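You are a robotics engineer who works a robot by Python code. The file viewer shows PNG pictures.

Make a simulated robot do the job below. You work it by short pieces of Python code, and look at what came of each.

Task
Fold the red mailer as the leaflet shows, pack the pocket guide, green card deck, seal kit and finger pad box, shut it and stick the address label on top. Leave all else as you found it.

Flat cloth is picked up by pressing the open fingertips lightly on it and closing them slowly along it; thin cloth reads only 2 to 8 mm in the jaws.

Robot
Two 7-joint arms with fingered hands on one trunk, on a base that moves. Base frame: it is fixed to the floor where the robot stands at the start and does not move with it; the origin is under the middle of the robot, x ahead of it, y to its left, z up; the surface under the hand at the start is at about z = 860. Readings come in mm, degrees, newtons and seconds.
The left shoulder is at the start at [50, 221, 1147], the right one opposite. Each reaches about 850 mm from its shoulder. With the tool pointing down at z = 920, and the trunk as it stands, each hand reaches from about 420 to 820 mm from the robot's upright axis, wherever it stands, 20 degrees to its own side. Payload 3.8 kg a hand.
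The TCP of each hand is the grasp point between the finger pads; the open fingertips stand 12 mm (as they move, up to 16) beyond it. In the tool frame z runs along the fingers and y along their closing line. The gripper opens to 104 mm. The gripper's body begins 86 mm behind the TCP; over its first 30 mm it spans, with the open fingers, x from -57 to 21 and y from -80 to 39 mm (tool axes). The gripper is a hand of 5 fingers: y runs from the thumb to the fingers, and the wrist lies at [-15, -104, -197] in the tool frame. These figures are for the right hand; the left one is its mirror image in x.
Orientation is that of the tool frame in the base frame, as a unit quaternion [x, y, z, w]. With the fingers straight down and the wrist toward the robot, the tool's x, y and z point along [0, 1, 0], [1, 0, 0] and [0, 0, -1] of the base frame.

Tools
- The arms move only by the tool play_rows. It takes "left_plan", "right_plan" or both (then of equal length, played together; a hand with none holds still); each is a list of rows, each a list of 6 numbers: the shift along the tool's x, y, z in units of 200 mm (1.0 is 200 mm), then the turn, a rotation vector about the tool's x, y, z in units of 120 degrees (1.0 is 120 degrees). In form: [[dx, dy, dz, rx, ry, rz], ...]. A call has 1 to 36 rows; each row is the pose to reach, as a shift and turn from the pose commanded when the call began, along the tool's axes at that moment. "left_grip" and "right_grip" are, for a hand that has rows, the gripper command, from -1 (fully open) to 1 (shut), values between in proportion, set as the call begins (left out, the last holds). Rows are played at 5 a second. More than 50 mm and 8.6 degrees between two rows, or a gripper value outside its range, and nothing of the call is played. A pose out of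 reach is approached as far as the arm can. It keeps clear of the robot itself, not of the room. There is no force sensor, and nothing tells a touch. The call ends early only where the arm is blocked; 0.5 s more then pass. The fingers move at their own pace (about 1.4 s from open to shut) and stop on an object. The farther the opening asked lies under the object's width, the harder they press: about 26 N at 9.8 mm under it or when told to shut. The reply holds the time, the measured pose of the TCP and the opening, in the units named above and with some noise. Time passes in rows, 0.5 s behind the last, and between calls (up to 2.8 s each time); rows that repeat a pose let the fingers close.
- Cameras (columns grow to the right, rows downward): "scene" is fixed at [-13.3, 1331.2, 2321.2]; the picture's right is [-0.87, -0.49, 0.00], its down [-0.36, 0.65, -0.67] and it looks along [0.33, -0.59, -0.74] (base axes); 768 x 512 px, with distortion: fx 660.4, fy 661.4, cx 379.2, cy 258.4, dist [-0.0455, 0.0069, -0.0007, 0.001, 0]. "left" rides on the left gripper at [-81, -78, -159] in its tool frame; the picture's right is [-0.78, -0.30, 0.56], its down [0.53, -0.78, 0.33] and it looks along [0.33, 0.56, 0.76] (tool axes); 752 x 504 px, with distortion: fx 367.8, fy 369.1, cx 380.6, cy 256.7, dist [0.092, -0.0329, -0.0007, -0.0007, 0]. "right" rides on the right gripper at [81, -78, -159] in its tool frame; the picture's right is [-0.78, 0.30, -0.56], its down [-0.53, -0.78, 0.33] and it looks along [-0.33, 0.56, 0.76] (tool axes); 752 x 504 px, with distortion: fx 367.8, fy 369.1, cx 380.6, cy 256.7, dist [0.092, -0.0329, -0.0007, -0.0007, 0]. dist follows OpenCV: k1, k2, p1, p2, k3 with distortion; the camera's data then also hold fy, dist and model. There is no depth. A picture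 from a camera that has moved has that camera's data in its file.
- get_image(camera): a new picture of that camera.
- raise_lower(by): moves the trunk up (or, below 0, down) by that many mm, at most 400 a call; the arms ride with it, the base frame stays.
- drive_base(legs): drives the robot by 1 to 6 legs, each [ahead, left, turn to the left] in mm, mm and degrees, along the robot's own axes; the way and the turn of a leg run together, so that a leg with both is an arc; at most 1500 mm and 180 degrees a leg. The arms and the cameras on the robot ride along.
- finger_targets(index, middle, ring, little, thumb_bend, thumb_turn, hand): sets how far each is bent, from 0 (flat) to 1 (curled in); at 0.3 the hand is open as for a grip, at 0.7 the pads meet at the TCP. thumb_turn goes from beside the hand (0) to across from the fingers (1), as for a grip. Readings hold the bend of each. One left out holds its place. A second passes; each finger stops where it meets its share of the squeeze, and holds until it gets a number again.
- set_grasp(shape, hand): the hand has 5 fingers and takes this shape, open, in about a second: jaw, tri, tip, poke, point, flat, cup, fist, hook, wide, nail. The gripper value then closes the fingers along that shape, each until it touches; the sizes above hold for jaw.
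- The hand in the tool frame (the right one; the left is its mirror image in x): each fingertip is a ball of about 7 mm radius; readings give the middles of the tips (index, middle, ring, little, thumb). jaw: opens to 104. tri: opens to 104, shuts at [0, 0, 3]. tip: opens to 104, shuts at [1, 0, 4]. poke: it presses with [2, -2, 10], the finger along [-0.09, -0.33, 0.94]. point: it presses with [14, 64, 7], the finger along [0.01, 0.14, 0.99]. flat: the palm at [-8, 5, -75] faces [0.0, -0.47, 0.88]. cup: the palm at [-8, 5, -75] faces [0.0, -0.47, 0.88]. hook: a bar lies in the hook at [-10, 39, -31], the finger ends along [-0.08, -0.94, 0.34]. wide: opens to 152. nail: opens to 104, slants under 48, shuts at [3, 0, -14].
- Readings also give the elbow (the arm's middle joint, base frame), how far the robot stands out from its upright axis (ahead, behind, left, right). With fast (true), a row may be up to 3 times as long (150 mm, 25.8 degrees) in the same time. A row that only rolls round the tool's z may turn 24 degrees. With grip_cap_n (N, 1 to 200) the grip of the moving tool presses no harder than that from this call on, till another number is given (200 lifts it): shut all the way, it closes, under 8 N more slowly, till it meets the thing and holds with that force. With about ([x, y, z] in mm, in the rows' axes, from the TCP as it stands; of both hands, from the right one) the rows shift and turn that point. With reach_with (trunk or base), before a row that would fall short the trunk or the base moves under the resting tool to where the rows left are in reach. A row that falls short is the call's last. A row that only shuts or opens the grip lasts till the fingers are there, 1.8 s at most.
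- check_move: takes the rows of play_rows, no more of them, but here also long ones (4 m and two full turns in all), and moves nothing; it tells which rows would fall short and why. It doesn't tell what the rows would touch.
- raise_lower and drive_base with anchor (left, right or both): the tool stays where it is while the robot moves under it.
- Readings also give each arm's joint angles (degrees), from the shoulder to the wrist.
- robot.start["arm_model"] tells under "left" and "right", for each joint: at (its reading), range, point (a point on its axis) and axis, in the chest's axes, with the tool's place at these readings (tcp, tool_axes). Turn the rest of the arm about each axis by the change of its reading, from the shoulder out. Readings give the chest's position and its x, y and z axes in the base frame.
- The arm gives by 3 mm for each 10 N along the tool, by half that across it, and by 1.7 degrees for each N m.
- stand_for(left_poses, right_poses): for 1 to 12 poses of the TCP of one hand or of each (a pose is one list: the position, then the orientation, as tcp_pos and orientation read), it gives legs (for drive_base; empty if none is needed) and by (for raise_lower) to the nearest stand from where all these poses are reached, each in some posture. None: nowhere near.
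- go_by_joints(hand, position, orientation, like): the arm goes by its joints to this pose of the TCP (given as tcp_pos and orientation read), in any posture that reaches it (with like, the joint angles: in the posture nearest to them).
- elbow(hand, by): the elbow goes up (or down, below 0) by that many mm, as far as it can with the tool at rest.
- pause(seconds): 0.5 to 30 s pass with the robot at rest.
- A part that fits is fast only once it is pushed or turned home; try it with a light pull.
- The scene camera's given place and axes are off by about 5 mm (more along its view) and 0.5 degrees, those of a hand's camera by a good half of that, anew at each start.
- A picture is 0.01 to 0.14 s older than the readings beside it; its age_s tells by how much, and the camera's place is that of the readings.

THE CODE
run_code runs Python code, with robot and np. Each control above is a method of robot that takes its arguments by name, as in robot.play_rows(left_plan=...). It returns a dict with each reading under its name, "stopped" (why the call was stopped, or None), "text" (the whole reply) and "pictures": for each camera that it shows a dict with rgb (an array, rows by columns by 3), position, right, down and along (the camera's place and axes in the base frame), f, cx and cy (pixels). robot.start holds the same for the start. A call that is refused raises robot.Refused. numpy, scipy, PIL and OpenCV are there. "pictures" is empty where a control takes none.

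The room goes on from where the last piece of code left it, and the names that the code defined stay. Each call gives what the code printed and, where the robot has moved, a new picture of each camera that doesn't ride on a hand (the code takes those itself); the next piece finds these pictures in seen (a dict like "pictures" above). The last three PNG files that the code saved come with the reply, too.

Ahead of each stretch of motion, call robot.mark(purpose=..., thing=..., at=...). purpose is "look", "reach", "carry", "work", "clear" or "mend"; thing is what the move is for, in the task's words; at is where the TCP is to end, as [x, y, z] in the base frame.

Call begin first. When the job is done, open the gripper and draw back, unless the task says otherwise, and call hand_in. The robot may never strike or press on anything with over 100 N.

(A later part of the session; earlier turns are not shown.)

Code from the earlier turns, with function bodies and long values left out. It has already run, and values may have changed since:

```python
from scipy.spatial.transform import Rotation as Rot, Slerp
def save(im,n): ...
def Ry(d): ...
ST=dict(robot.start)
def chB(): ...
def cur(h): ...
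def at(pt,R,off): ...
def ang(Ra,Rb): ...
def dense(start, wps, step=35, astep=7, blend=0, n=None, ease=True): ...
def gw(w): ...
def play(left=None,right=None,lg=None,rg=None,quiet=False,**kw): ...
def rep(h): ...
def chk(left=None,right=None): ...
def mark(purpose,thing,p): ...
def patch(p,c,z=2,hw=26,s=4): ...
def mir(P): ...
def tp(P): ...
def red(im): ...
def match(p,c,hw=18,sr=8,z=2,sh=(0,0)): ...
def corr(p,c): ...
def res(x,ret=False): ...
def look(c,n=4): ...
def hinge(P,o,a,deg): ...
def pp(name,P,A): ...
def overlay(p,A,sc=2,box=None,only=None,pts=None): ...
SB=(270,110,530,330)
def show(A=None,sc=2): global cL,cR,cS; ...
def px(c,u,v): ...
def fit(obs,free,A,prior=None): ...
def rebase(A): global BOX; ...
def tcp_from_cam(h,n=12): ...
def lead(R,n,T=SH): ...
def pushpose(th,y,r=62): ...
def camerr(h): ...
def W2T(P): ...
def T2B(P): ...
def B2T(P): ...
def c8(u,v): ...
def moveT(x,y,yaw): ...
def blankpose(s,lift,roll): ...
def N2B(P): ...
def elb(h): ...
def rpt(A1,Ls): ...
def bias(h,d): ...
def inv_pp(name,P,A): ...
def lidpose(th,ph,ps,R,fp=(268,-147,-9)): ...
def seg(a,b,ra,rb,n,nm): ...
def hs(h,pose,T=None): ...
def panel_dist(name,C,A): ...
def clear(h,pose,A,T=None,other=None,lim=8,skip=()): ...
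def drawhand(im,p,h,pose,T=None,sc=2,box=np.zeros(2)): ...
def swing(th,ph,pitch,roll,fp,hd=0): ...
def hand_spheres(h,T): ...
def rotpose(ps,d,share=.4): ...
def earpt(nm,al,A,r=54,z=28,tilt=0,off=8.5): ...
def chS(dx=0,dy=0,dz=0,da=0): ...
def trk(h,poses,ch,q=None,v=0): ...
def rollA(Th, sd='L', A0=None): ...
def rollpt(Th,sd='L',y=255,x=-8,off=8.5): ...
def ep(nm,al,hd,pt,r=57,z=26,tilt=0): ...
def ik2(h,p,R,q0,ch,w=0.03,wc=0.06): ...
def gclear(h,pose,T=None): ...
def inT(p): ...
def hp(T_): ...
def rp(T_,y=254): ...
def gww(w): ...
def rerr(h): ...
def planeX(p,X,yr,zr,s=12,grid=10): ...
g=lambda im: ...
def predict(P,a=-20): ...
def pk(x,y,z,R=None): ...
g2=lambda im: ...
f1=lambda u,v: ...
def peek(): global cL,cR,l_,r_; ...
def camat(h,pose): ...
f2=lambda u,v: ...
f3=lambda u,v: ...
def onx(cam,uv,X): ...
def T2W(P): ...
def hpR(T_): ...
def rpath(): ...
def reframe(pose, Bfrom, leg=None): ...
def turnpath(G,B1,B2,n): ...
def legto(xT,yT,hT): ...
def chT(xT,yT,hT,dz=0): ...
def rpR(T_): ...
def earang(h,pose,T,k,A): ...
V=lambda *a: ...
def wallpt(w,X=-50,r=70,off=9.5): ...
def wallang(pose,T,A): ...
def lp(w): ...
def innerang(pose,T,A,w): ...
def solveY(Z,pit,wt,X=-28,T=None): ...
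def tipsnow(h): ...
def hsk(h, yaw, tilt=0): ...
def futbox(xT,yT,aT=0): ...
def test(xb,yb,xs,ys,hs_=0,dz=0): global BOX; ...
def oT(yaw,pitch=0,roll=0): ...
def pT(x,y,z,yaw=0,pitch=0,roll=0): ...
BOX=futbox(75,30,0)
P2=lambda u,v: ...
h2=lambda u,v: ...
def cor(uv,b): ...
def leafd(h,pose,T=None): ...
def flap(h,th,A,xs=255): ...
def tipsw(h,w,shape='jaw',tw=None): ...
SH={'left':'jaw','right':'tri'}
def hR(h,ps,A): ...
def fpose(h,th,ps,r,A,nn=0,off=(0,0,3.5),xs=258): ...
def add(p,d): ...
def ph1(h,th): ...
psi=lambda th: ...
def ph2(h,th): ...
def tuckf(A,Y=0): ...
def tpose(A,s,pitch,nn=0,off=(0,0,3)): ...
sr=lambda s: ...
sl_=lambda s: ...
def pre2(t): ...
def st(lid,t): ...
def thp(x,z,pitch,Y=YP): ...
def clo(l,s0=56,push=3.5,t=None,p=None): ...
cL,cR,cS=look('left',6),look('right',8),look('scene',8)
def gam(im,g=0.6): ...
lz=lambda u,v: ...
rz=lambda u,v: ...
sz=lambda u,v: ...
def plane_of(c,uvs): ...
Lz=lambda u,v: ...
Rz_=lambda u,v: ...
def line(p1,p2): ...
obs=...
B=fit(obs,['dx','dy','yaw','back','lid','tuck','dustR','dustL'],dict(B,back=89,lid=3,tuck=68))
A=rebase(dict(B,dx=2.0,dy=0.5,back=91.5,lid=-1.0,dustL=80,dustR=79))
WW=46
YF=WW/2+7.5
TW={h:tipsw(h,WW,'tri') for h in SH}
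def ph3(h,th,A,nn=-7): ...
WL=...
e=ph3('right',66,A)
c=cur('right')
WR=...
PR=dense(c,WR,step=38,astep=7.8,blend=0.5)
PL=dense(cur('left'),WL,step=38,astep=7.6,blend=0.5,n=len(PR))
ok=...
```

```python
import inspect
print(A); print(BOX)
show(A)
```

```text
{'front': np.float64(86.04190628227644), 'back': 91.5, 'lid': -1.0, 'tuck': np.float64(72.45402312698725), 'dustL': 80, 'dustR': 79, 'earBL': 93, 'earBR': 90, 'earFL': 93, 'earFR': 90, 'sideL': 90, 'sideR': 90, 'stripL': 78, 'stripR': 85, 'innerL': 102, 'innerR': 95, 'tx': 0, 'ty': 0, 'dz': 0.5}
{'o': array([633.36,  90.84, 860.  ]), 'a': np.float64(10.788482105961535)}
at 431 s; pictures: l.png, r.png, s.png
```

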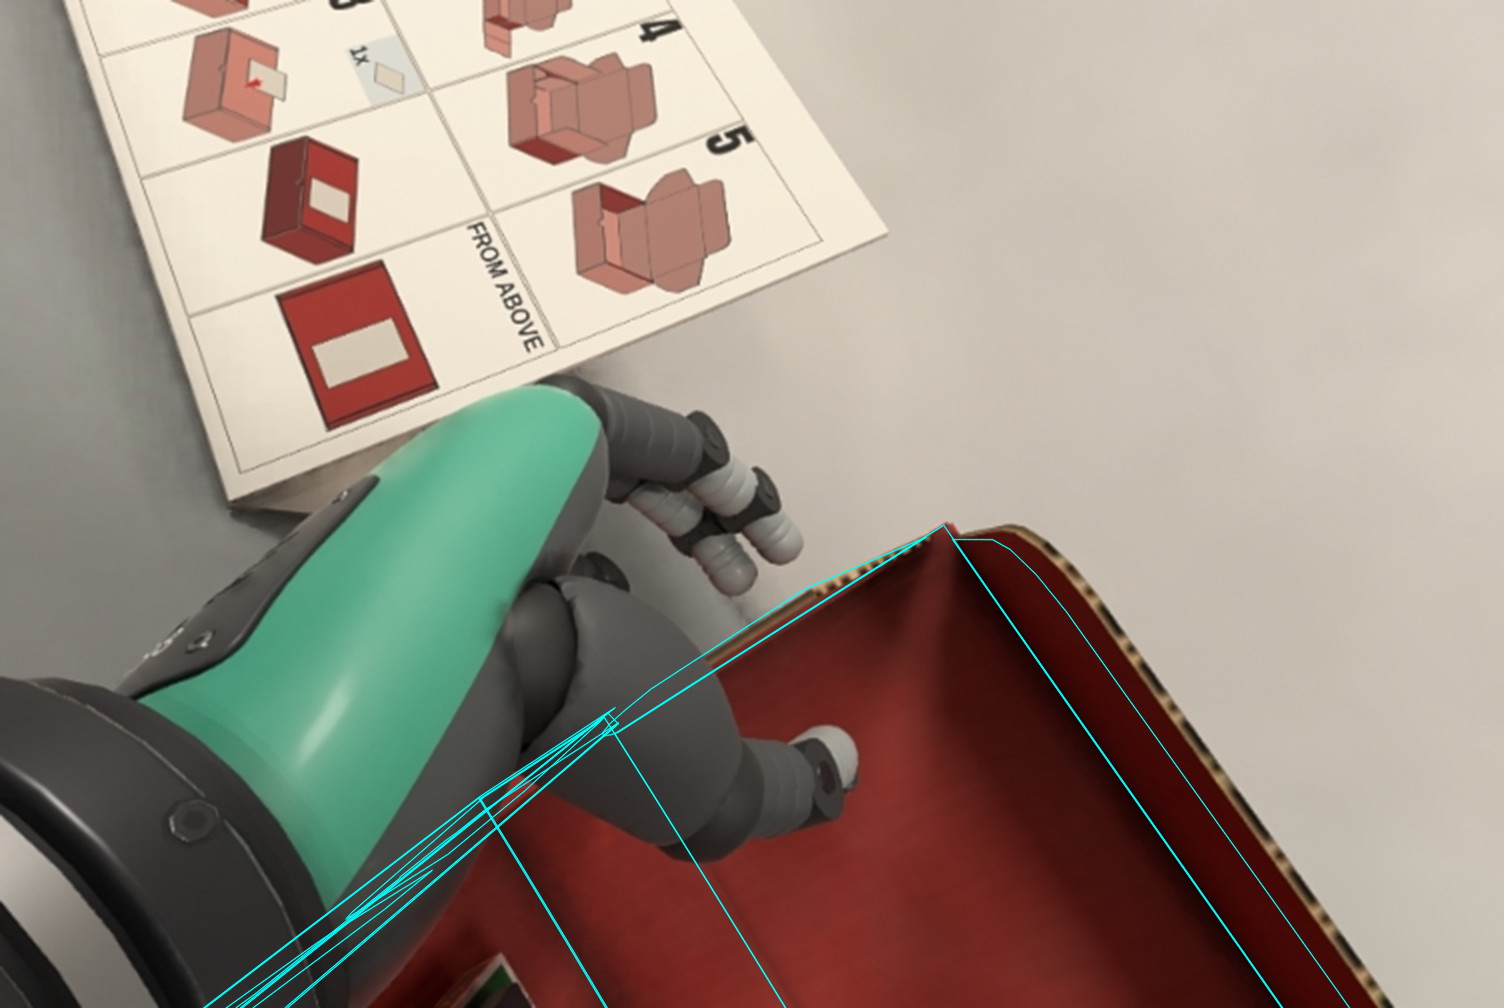

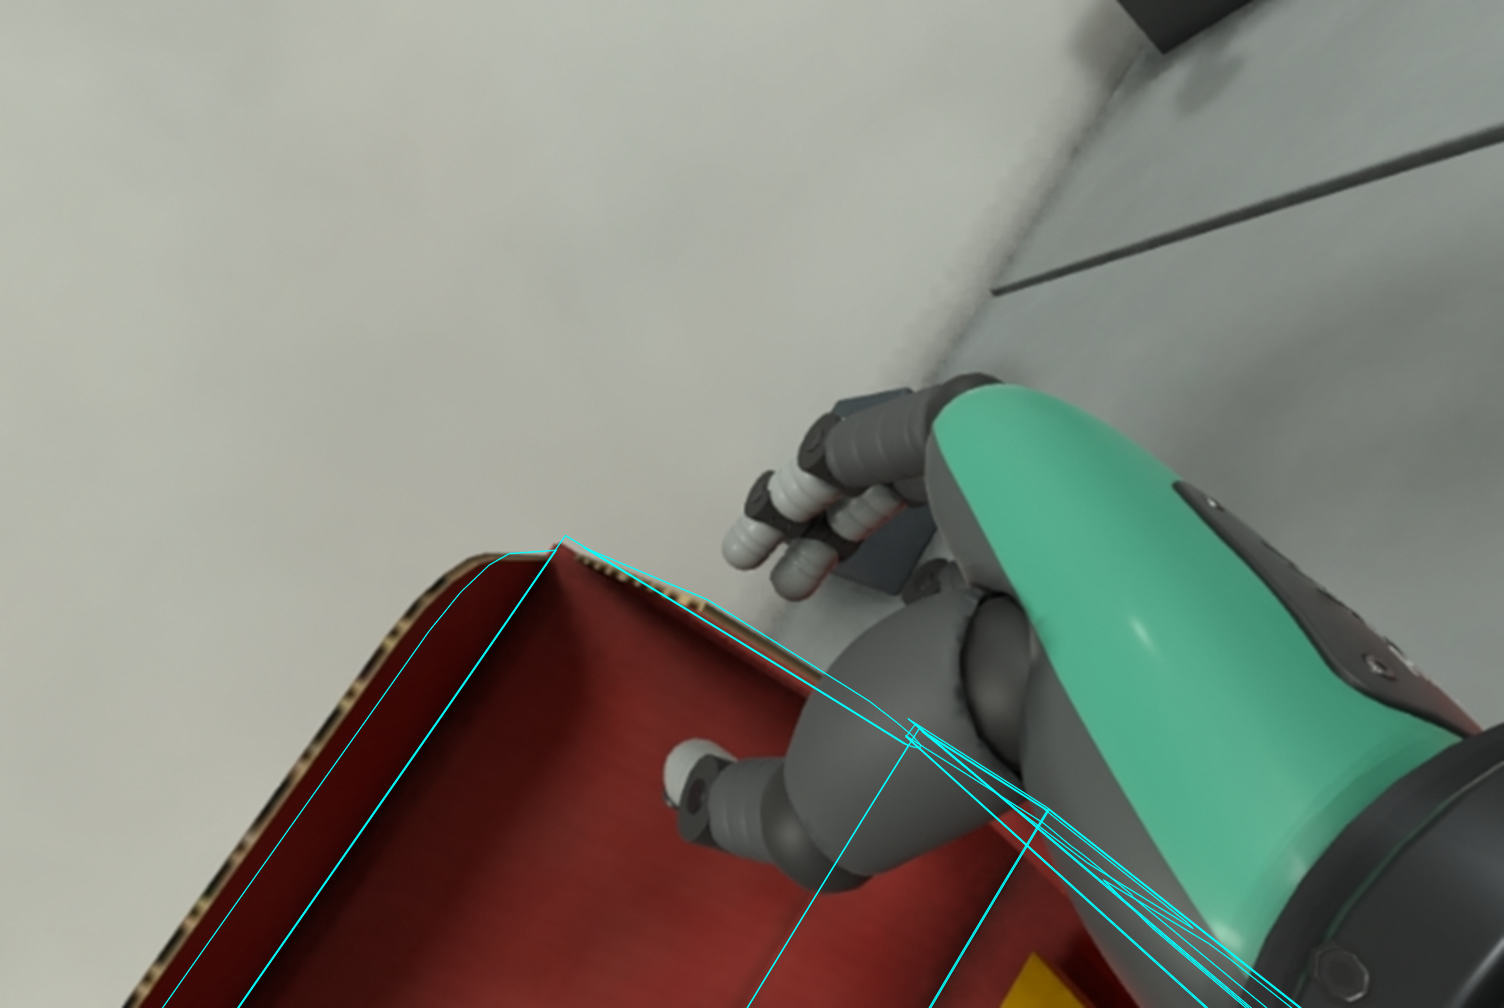

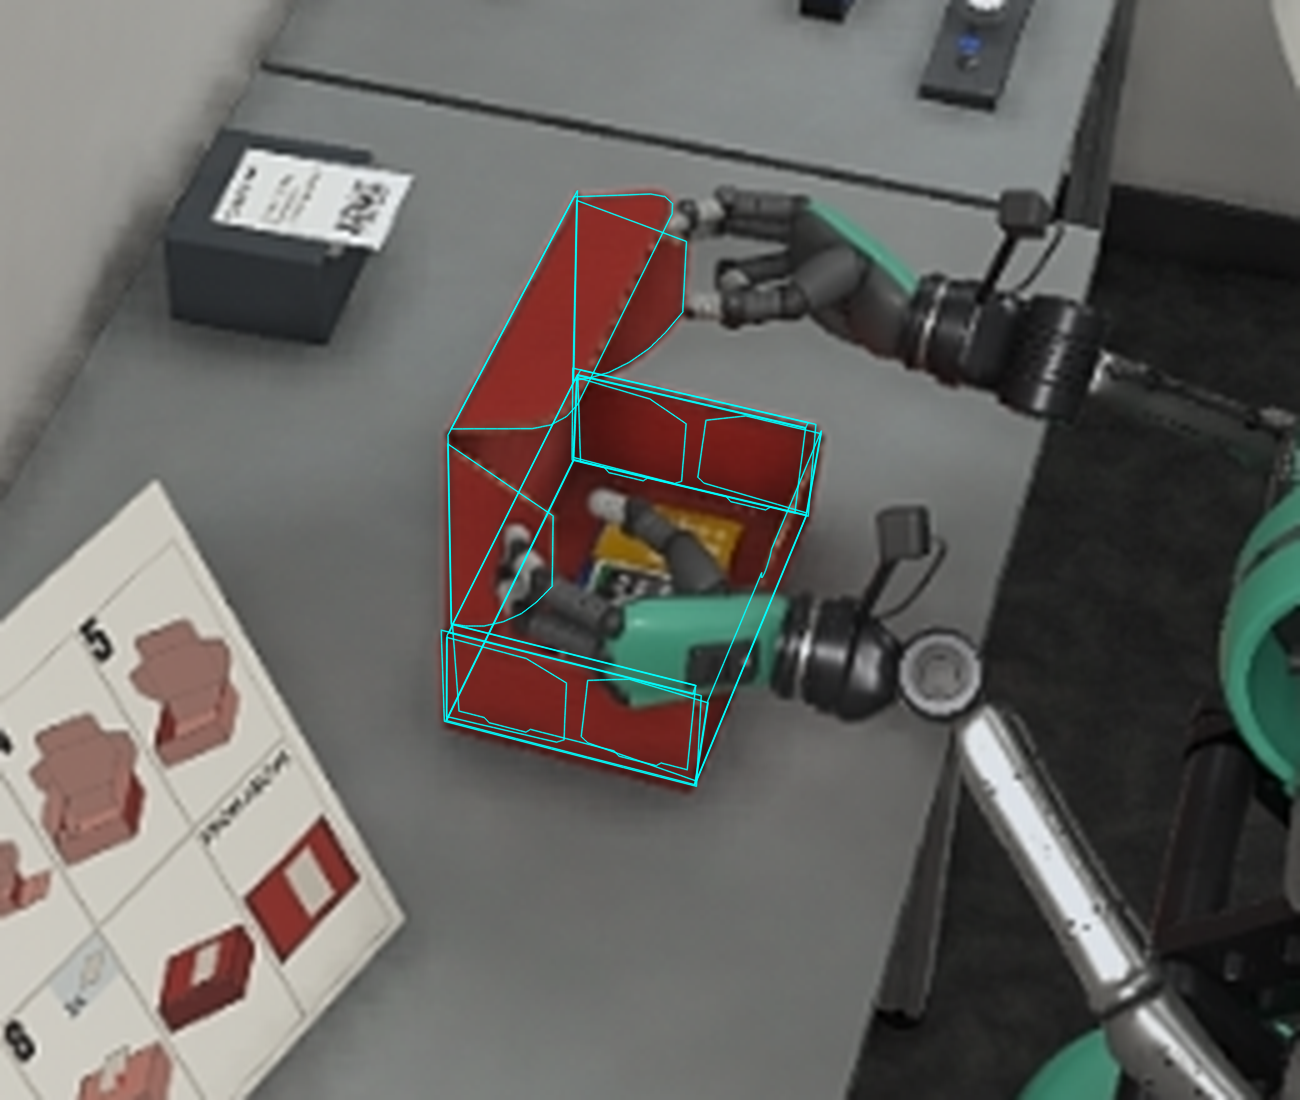

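```python
def pf(h,th):
    p=ph3(h,th,A)
    return add(p,V(-1,3,0)) if h=='right' else add(p,V(0.5,0,0))
ths=[74,83,92,101,110,118,124,127]
for h in ('left','right'):
    print(h,pf(h,127)[0].round(1),clear(h,pf(h,127),dict(A,dustL=127,dustR=127),tipsw(h,46,'tri')))
mark('mend','dust flaps of the red mailer',pf('left',127)[0])
play(left=[pf('left',t) for t in ths],right=[pf('right',t) for t in ths])
show(dict(A,dustL=127,dustR=127,tuck=67))
```

```text
left [ 12.5  63.7 178.6] {'indexT>dustL-': -2, 'middleT>dustL-': -3}
right [ 11.  -60.7 178.6] {'indexT>dustR-': -4, 'middleT>dustR-': -4}
left t 433.1 tcp [ 13.3  62.4 178.4] err [ 0.8 -1.4 -0.2] aerr 0.4 w 46.7 q [  6.  19. -29. 135. -44. -50. 138.]
   tips [[33.0, 84.6, 188.5], [33.6, 85.9, 171.1], [-35.2, 86.2, 151.4], [-42.3, 89.0, 140.6], [-0.4, 34.3, 177.4]]
right t 433.1 tcp [ 12.4 -63.8 178.7] err [ 1.4 -3.1  0.1] aerr 0.3 w 46.3 q [ 12.  12. -42. 130. -58. -61. 142.]
   tips [[31.6, -86.5, 189.0], [32.7, -88.0, 170.0], [-37.0, -87.5, 151.4], [-42.6, -90.7, 141.0], [-1.8, -36.2, 177.8]]
at 433 s; pictures: scene, l.png, r.png, s.png
```

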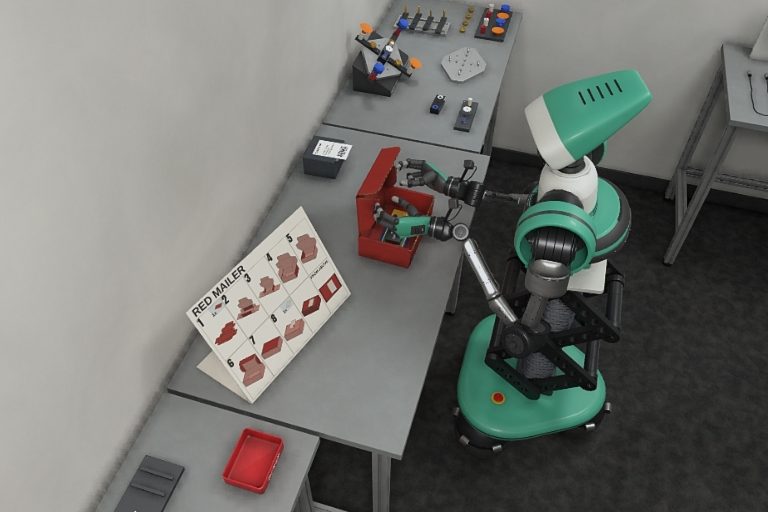

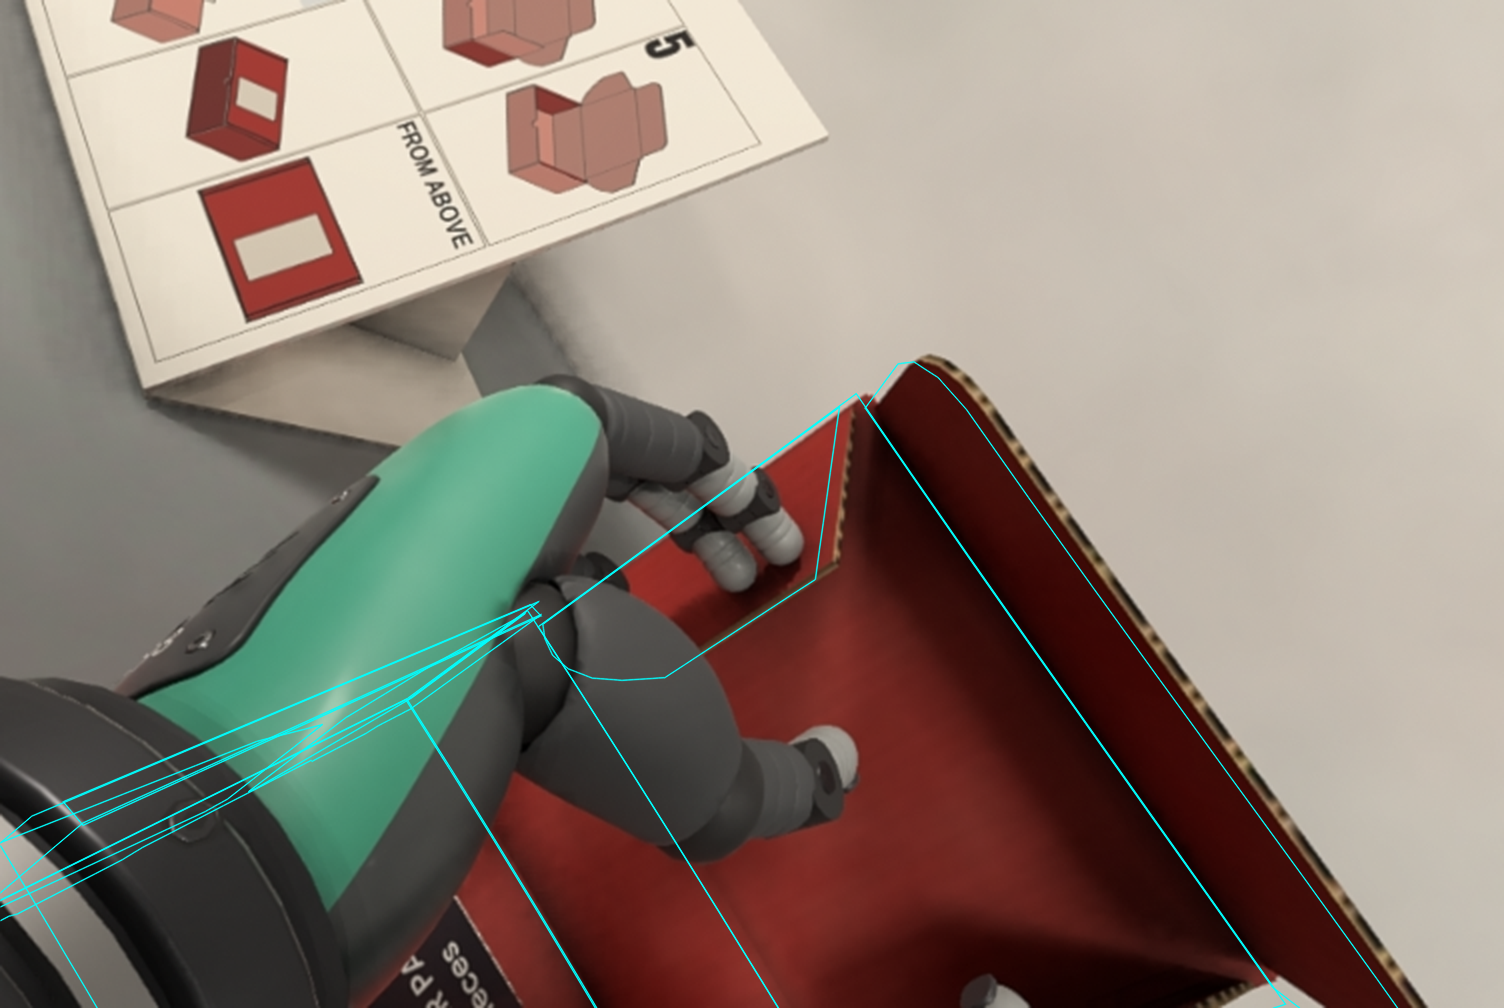

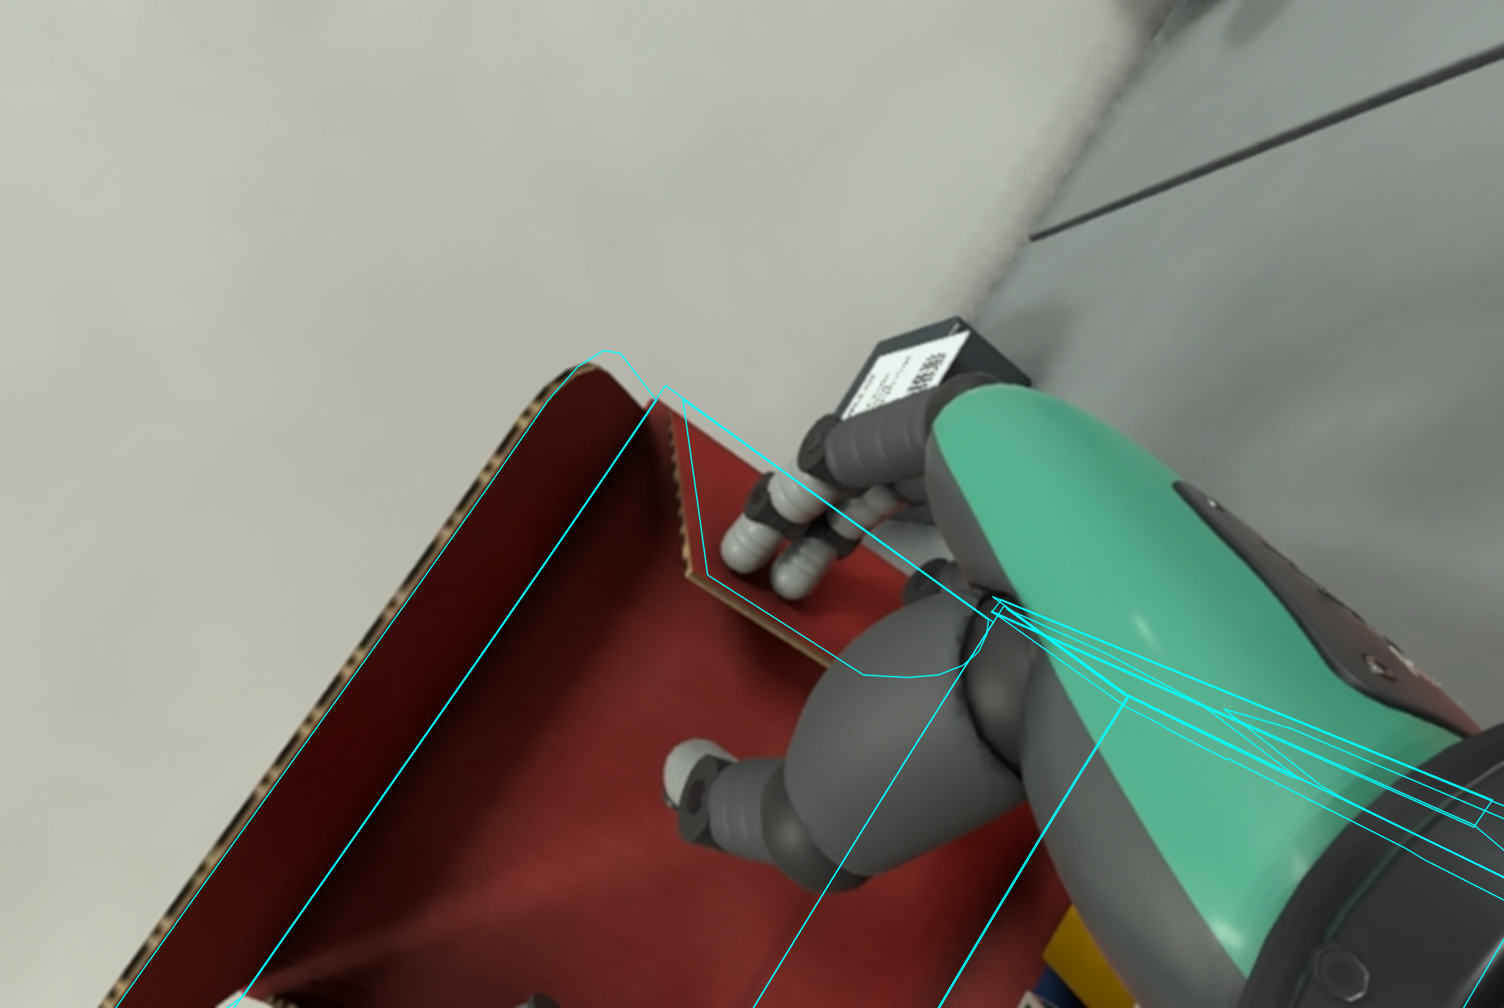

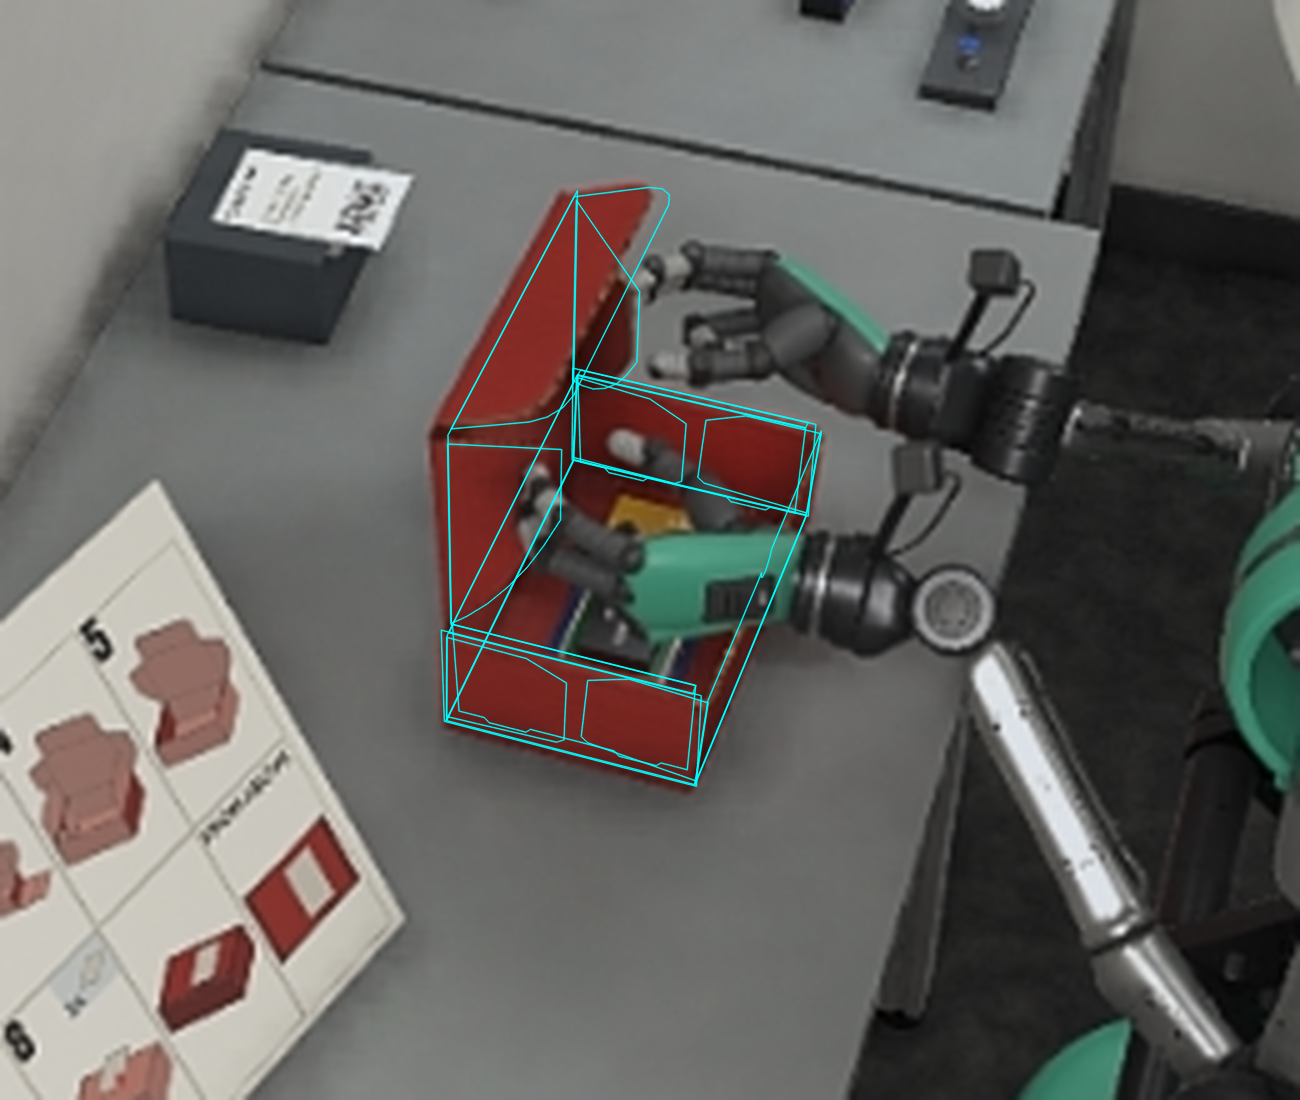

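```python
obs=[('l','dustL',(273,176.5),(836,567)),('l','dustL',(296,110.5),(853,405)),('l','lid',(303,110.5),(869,396)),
('r','dustR',(273,-176.5),(689,574)),('r','dustR',(296,-110.5),(668,413)),('r','lid',(303,-110.5),(652,401)),
('s','lid',(303,110.5),(432,437)),('s','lid',(303,-110.5),(562,193)),
('l','tuck',[(372,85),(372,-85)],(1200,705)),('r','tuck',[(372,85),(372,-85)],(300,720)),
('l','dustL',[(273,176.5),(218,176.5)],(720,637)),('r','dustR',[(273,-176.5),(218,-176.5)],(810,655))]
B=fit(obs,['lid','dustL','dustR','tuck'],dict(A,dustL=127,dustR=127,tuck=67))
B2=fit(obs,['lid','dustL','dustR','tuck','dy','dz'],dict(A,dustL=127,dustR=127,tuck=67))
```

```text
{'lid': -5.1, 'dustL': 127.4, 'dustR': 131.3, 'tuck': 67.5} res [-1.7 -0.2 -4.5  1.1 -4.3 -0.8 -4.2 -1.6  4.8 -6.6  4.3 -7.2 -0.6 -1.3 -0.5 -1.2 -0.   0.   1.4  0.4]
{'lid': -5.0, 'dustL': 131.1, 'dustR': 127.4, 'tuck': 67.2, 'dy': 3.2, 'dz': 0.3} res [-1.3 -0.5 -7.4 -2.5 -7.2 -4.5 -2.7 -0.8  2.4 -2.5  1.9 -3.1 -0.9 -0.5 -0.7 -0.5 -0.   0.   1.5  0.6]
at 433 s; pictures: none, as the robot has not moved
```

```python
mark('mend','dust flaps of the red mailer',pf('left',70)[0])
ths=[132,135.5,135.5,130,118,104,90,78,70]
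def pf2(h,th):
    p=ph3(h,th,A)
    k=np.clip((th-90)/37,0,1)
    return add(p,V(-1+2*k,3,0)) if h=='right' else add(p,V(0.5+1.5*k,0,0))
play(left=[pf2('left',t) for t in ths],right=[pf2('right',t) for t in ths])
show(dict(A,dustL=90,dustR=90,tuck=67))
```

```text
left t 435.4 tcp [  9.5 112.8 178. ] err [ 2.7  0.6 -0.6] aerr 0.4 w 46.3 q [  1.  26. -20. 139. -37. -47. 140.]
   tips [[29.3, 135.0, 188.1], [29.3, 136.1, 170.1], [-39.0, 136.8, 151.1], [-46.1, 139.6, 140.3], [-4.3, 84.8, 177.0]]
right t 435.4 tcp [   8.5 -110.8  178.1] err [ 3.2 -1.6 -0.5] aerr 0.2 w 46.2 q [  9.  21. -36. 136. -51. -60. 144.]
   tips [[27.8, -133.5, 188.3], [28.0, -133.2, 170.7], [-40.7, -134.6, 150.7], [-46.3, -137.8, 140.2], [-5.8, -83.3, 177.3]]
at 435 s; pictures: scene, l.png, r.png, s.png
```

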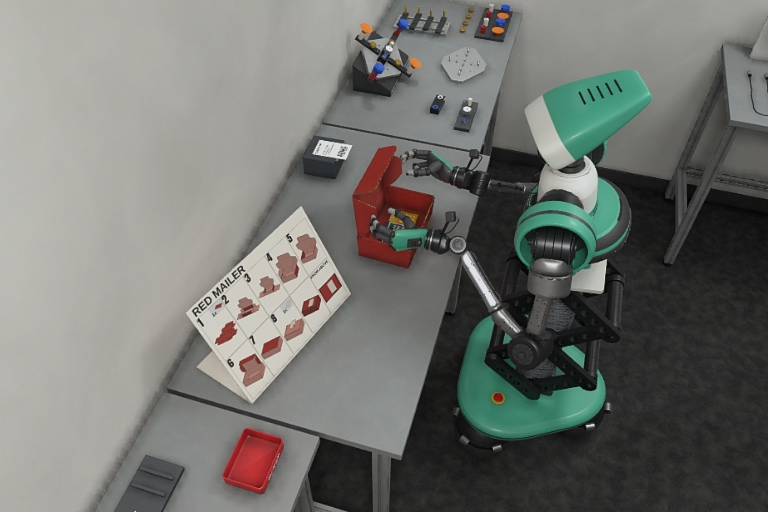

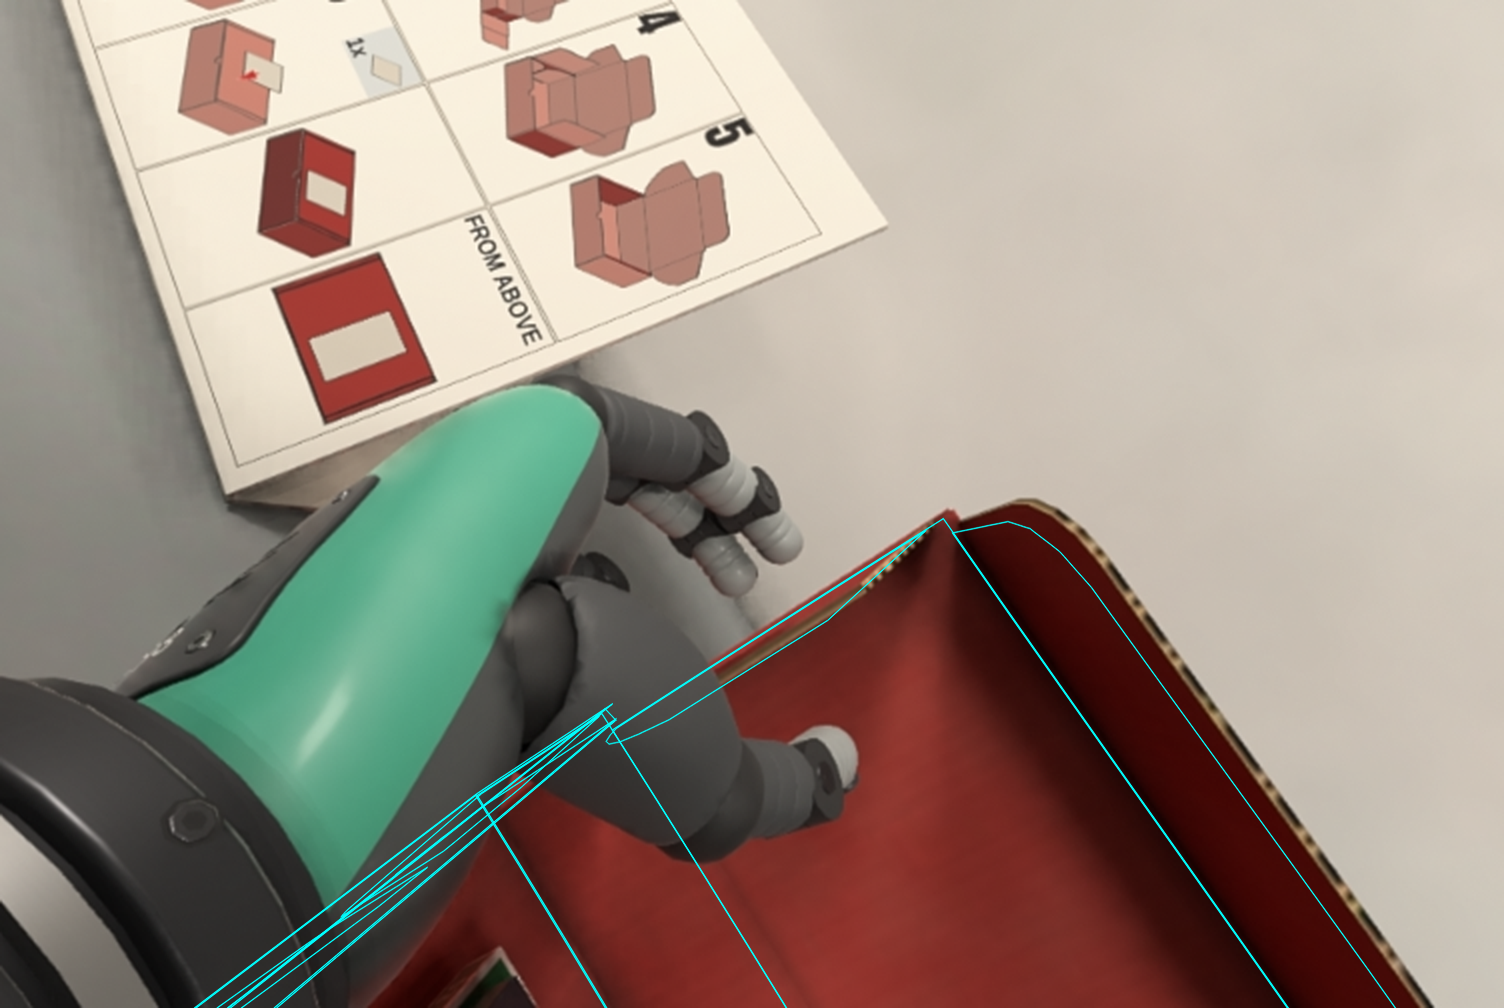

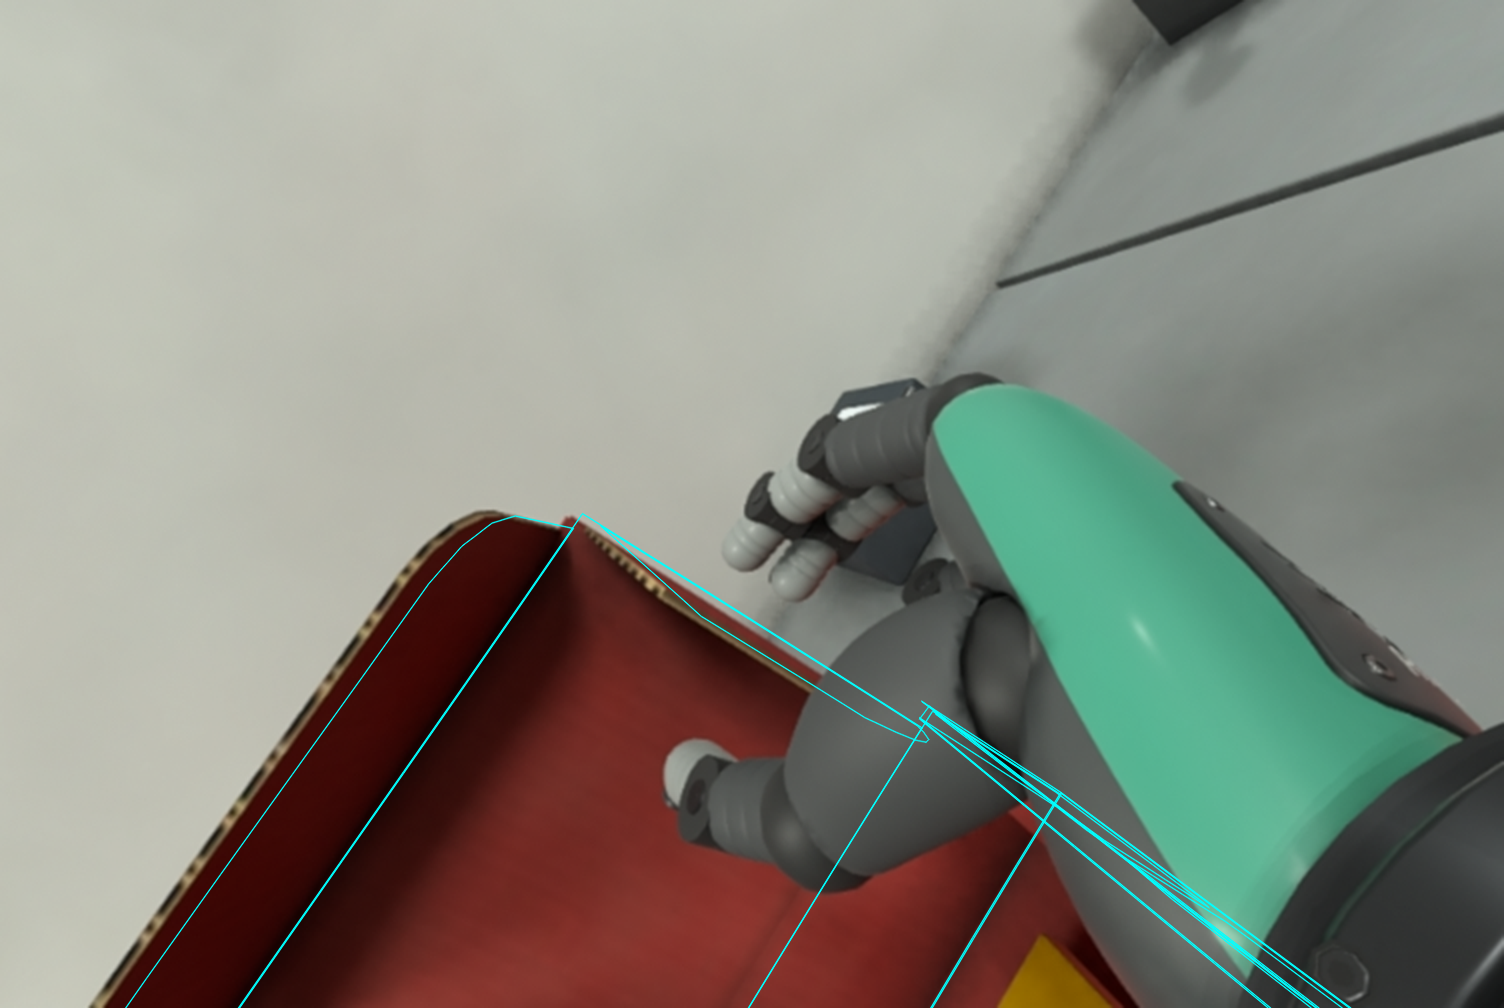

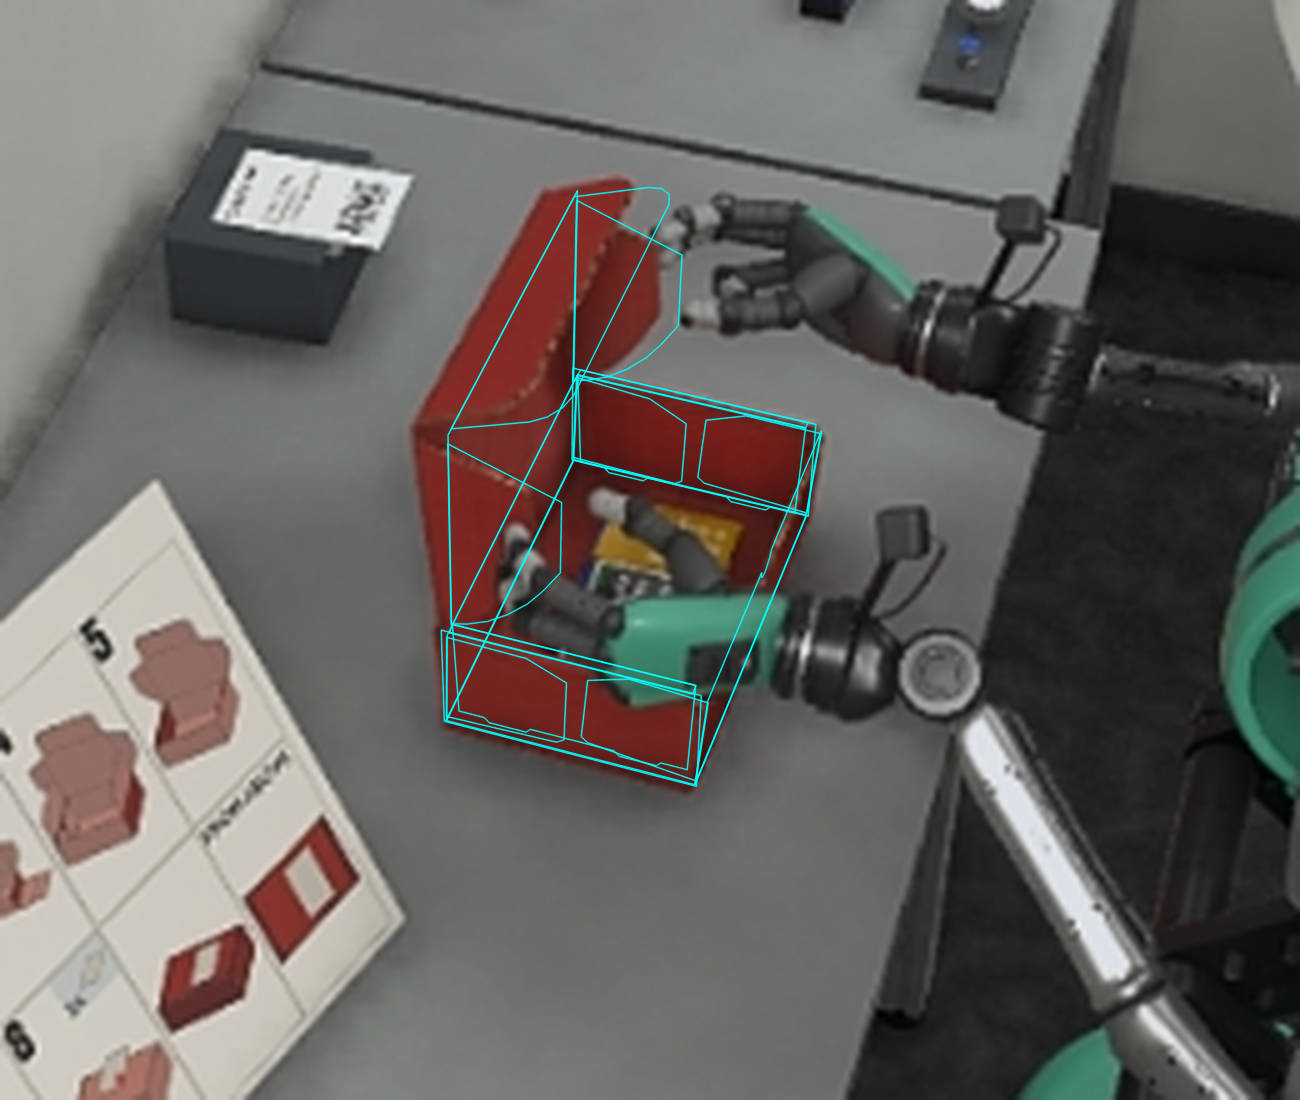

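```python
obs=[('l','dustL',(273,176.5),(866,588)),('l','lid',(303,110.5),(952,511)),
('r','dustR',(273,-176.5),(662,595)),('r','lid',(303,-110.5),(570,517)),
('s','lid',(303,110.5),(412,430)),('s','lid',(303,-110.5),(543,191)),
('s','dustR',(273,-176.5),(655,240)),('s','dustR',(218,-176.5),(661,312)),('s','dustL',(273,176.5),(527,486)),
('s','lid',[(151.5,110.5),(303,110.5)],(436,625)),
('l','tuck',[(372,85),(372,-85)],(1250,760)),('r','tuck',[(372,85),(372,-85)],(250,787)),
('l','dustL',[(273,176.5),(218,176.5)],(730,672)),('r','dustR',[(273,-176.5),(218,-176.5)],(800,685))]
B=fit(obs,['back','lid','dustL','dustR','tuck'],dict(A,dustL=88,dustR=88,tuck=67,back=87))
B2=fit(obs,['back','lid','dustL','dustR','tuck','dy','dz'],dict(A,dustL=88,dustR=88,tuck=67,back=87))
save(overlay(cL,B,2),'l');save(overlay(cR,B,2),'r');save(overlay(cS,B,5,SB),'s')
```

```text
{'back': 88.4, 'lid': -4.5, 'dustL': 89.9, 'dustR': 92.7, 'tuck': 67.4} res [-2.8  0.5 -3.9 -0.  -1.1 -0.2  5.5 -5.4 -0.2 -0.6 -0.1 -1.4 -0.9  0.4 -0.7  0.6  0.5 -0.1 -1.7 -0.1  0.1  0.5  0.6]
{'back': 87.1, 'lid': -1.7, 'dustL': 91.6, 'dustR': 90.8, 'tuck': 68.3, 'dy': 2.0, 'dz': 2.7} res [-2.2  0.4 -2.7 -4.  -1.6 -0.3  0.8 -4.5  0.3 -0.6  0.4 -1.5 -0.3  0.3 -0.6  0.4  1.  -0.1 -0.9 -0.1  0.1  0.5  0.7]
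at 435 s; pictures: l.png, r.png, s.png
```

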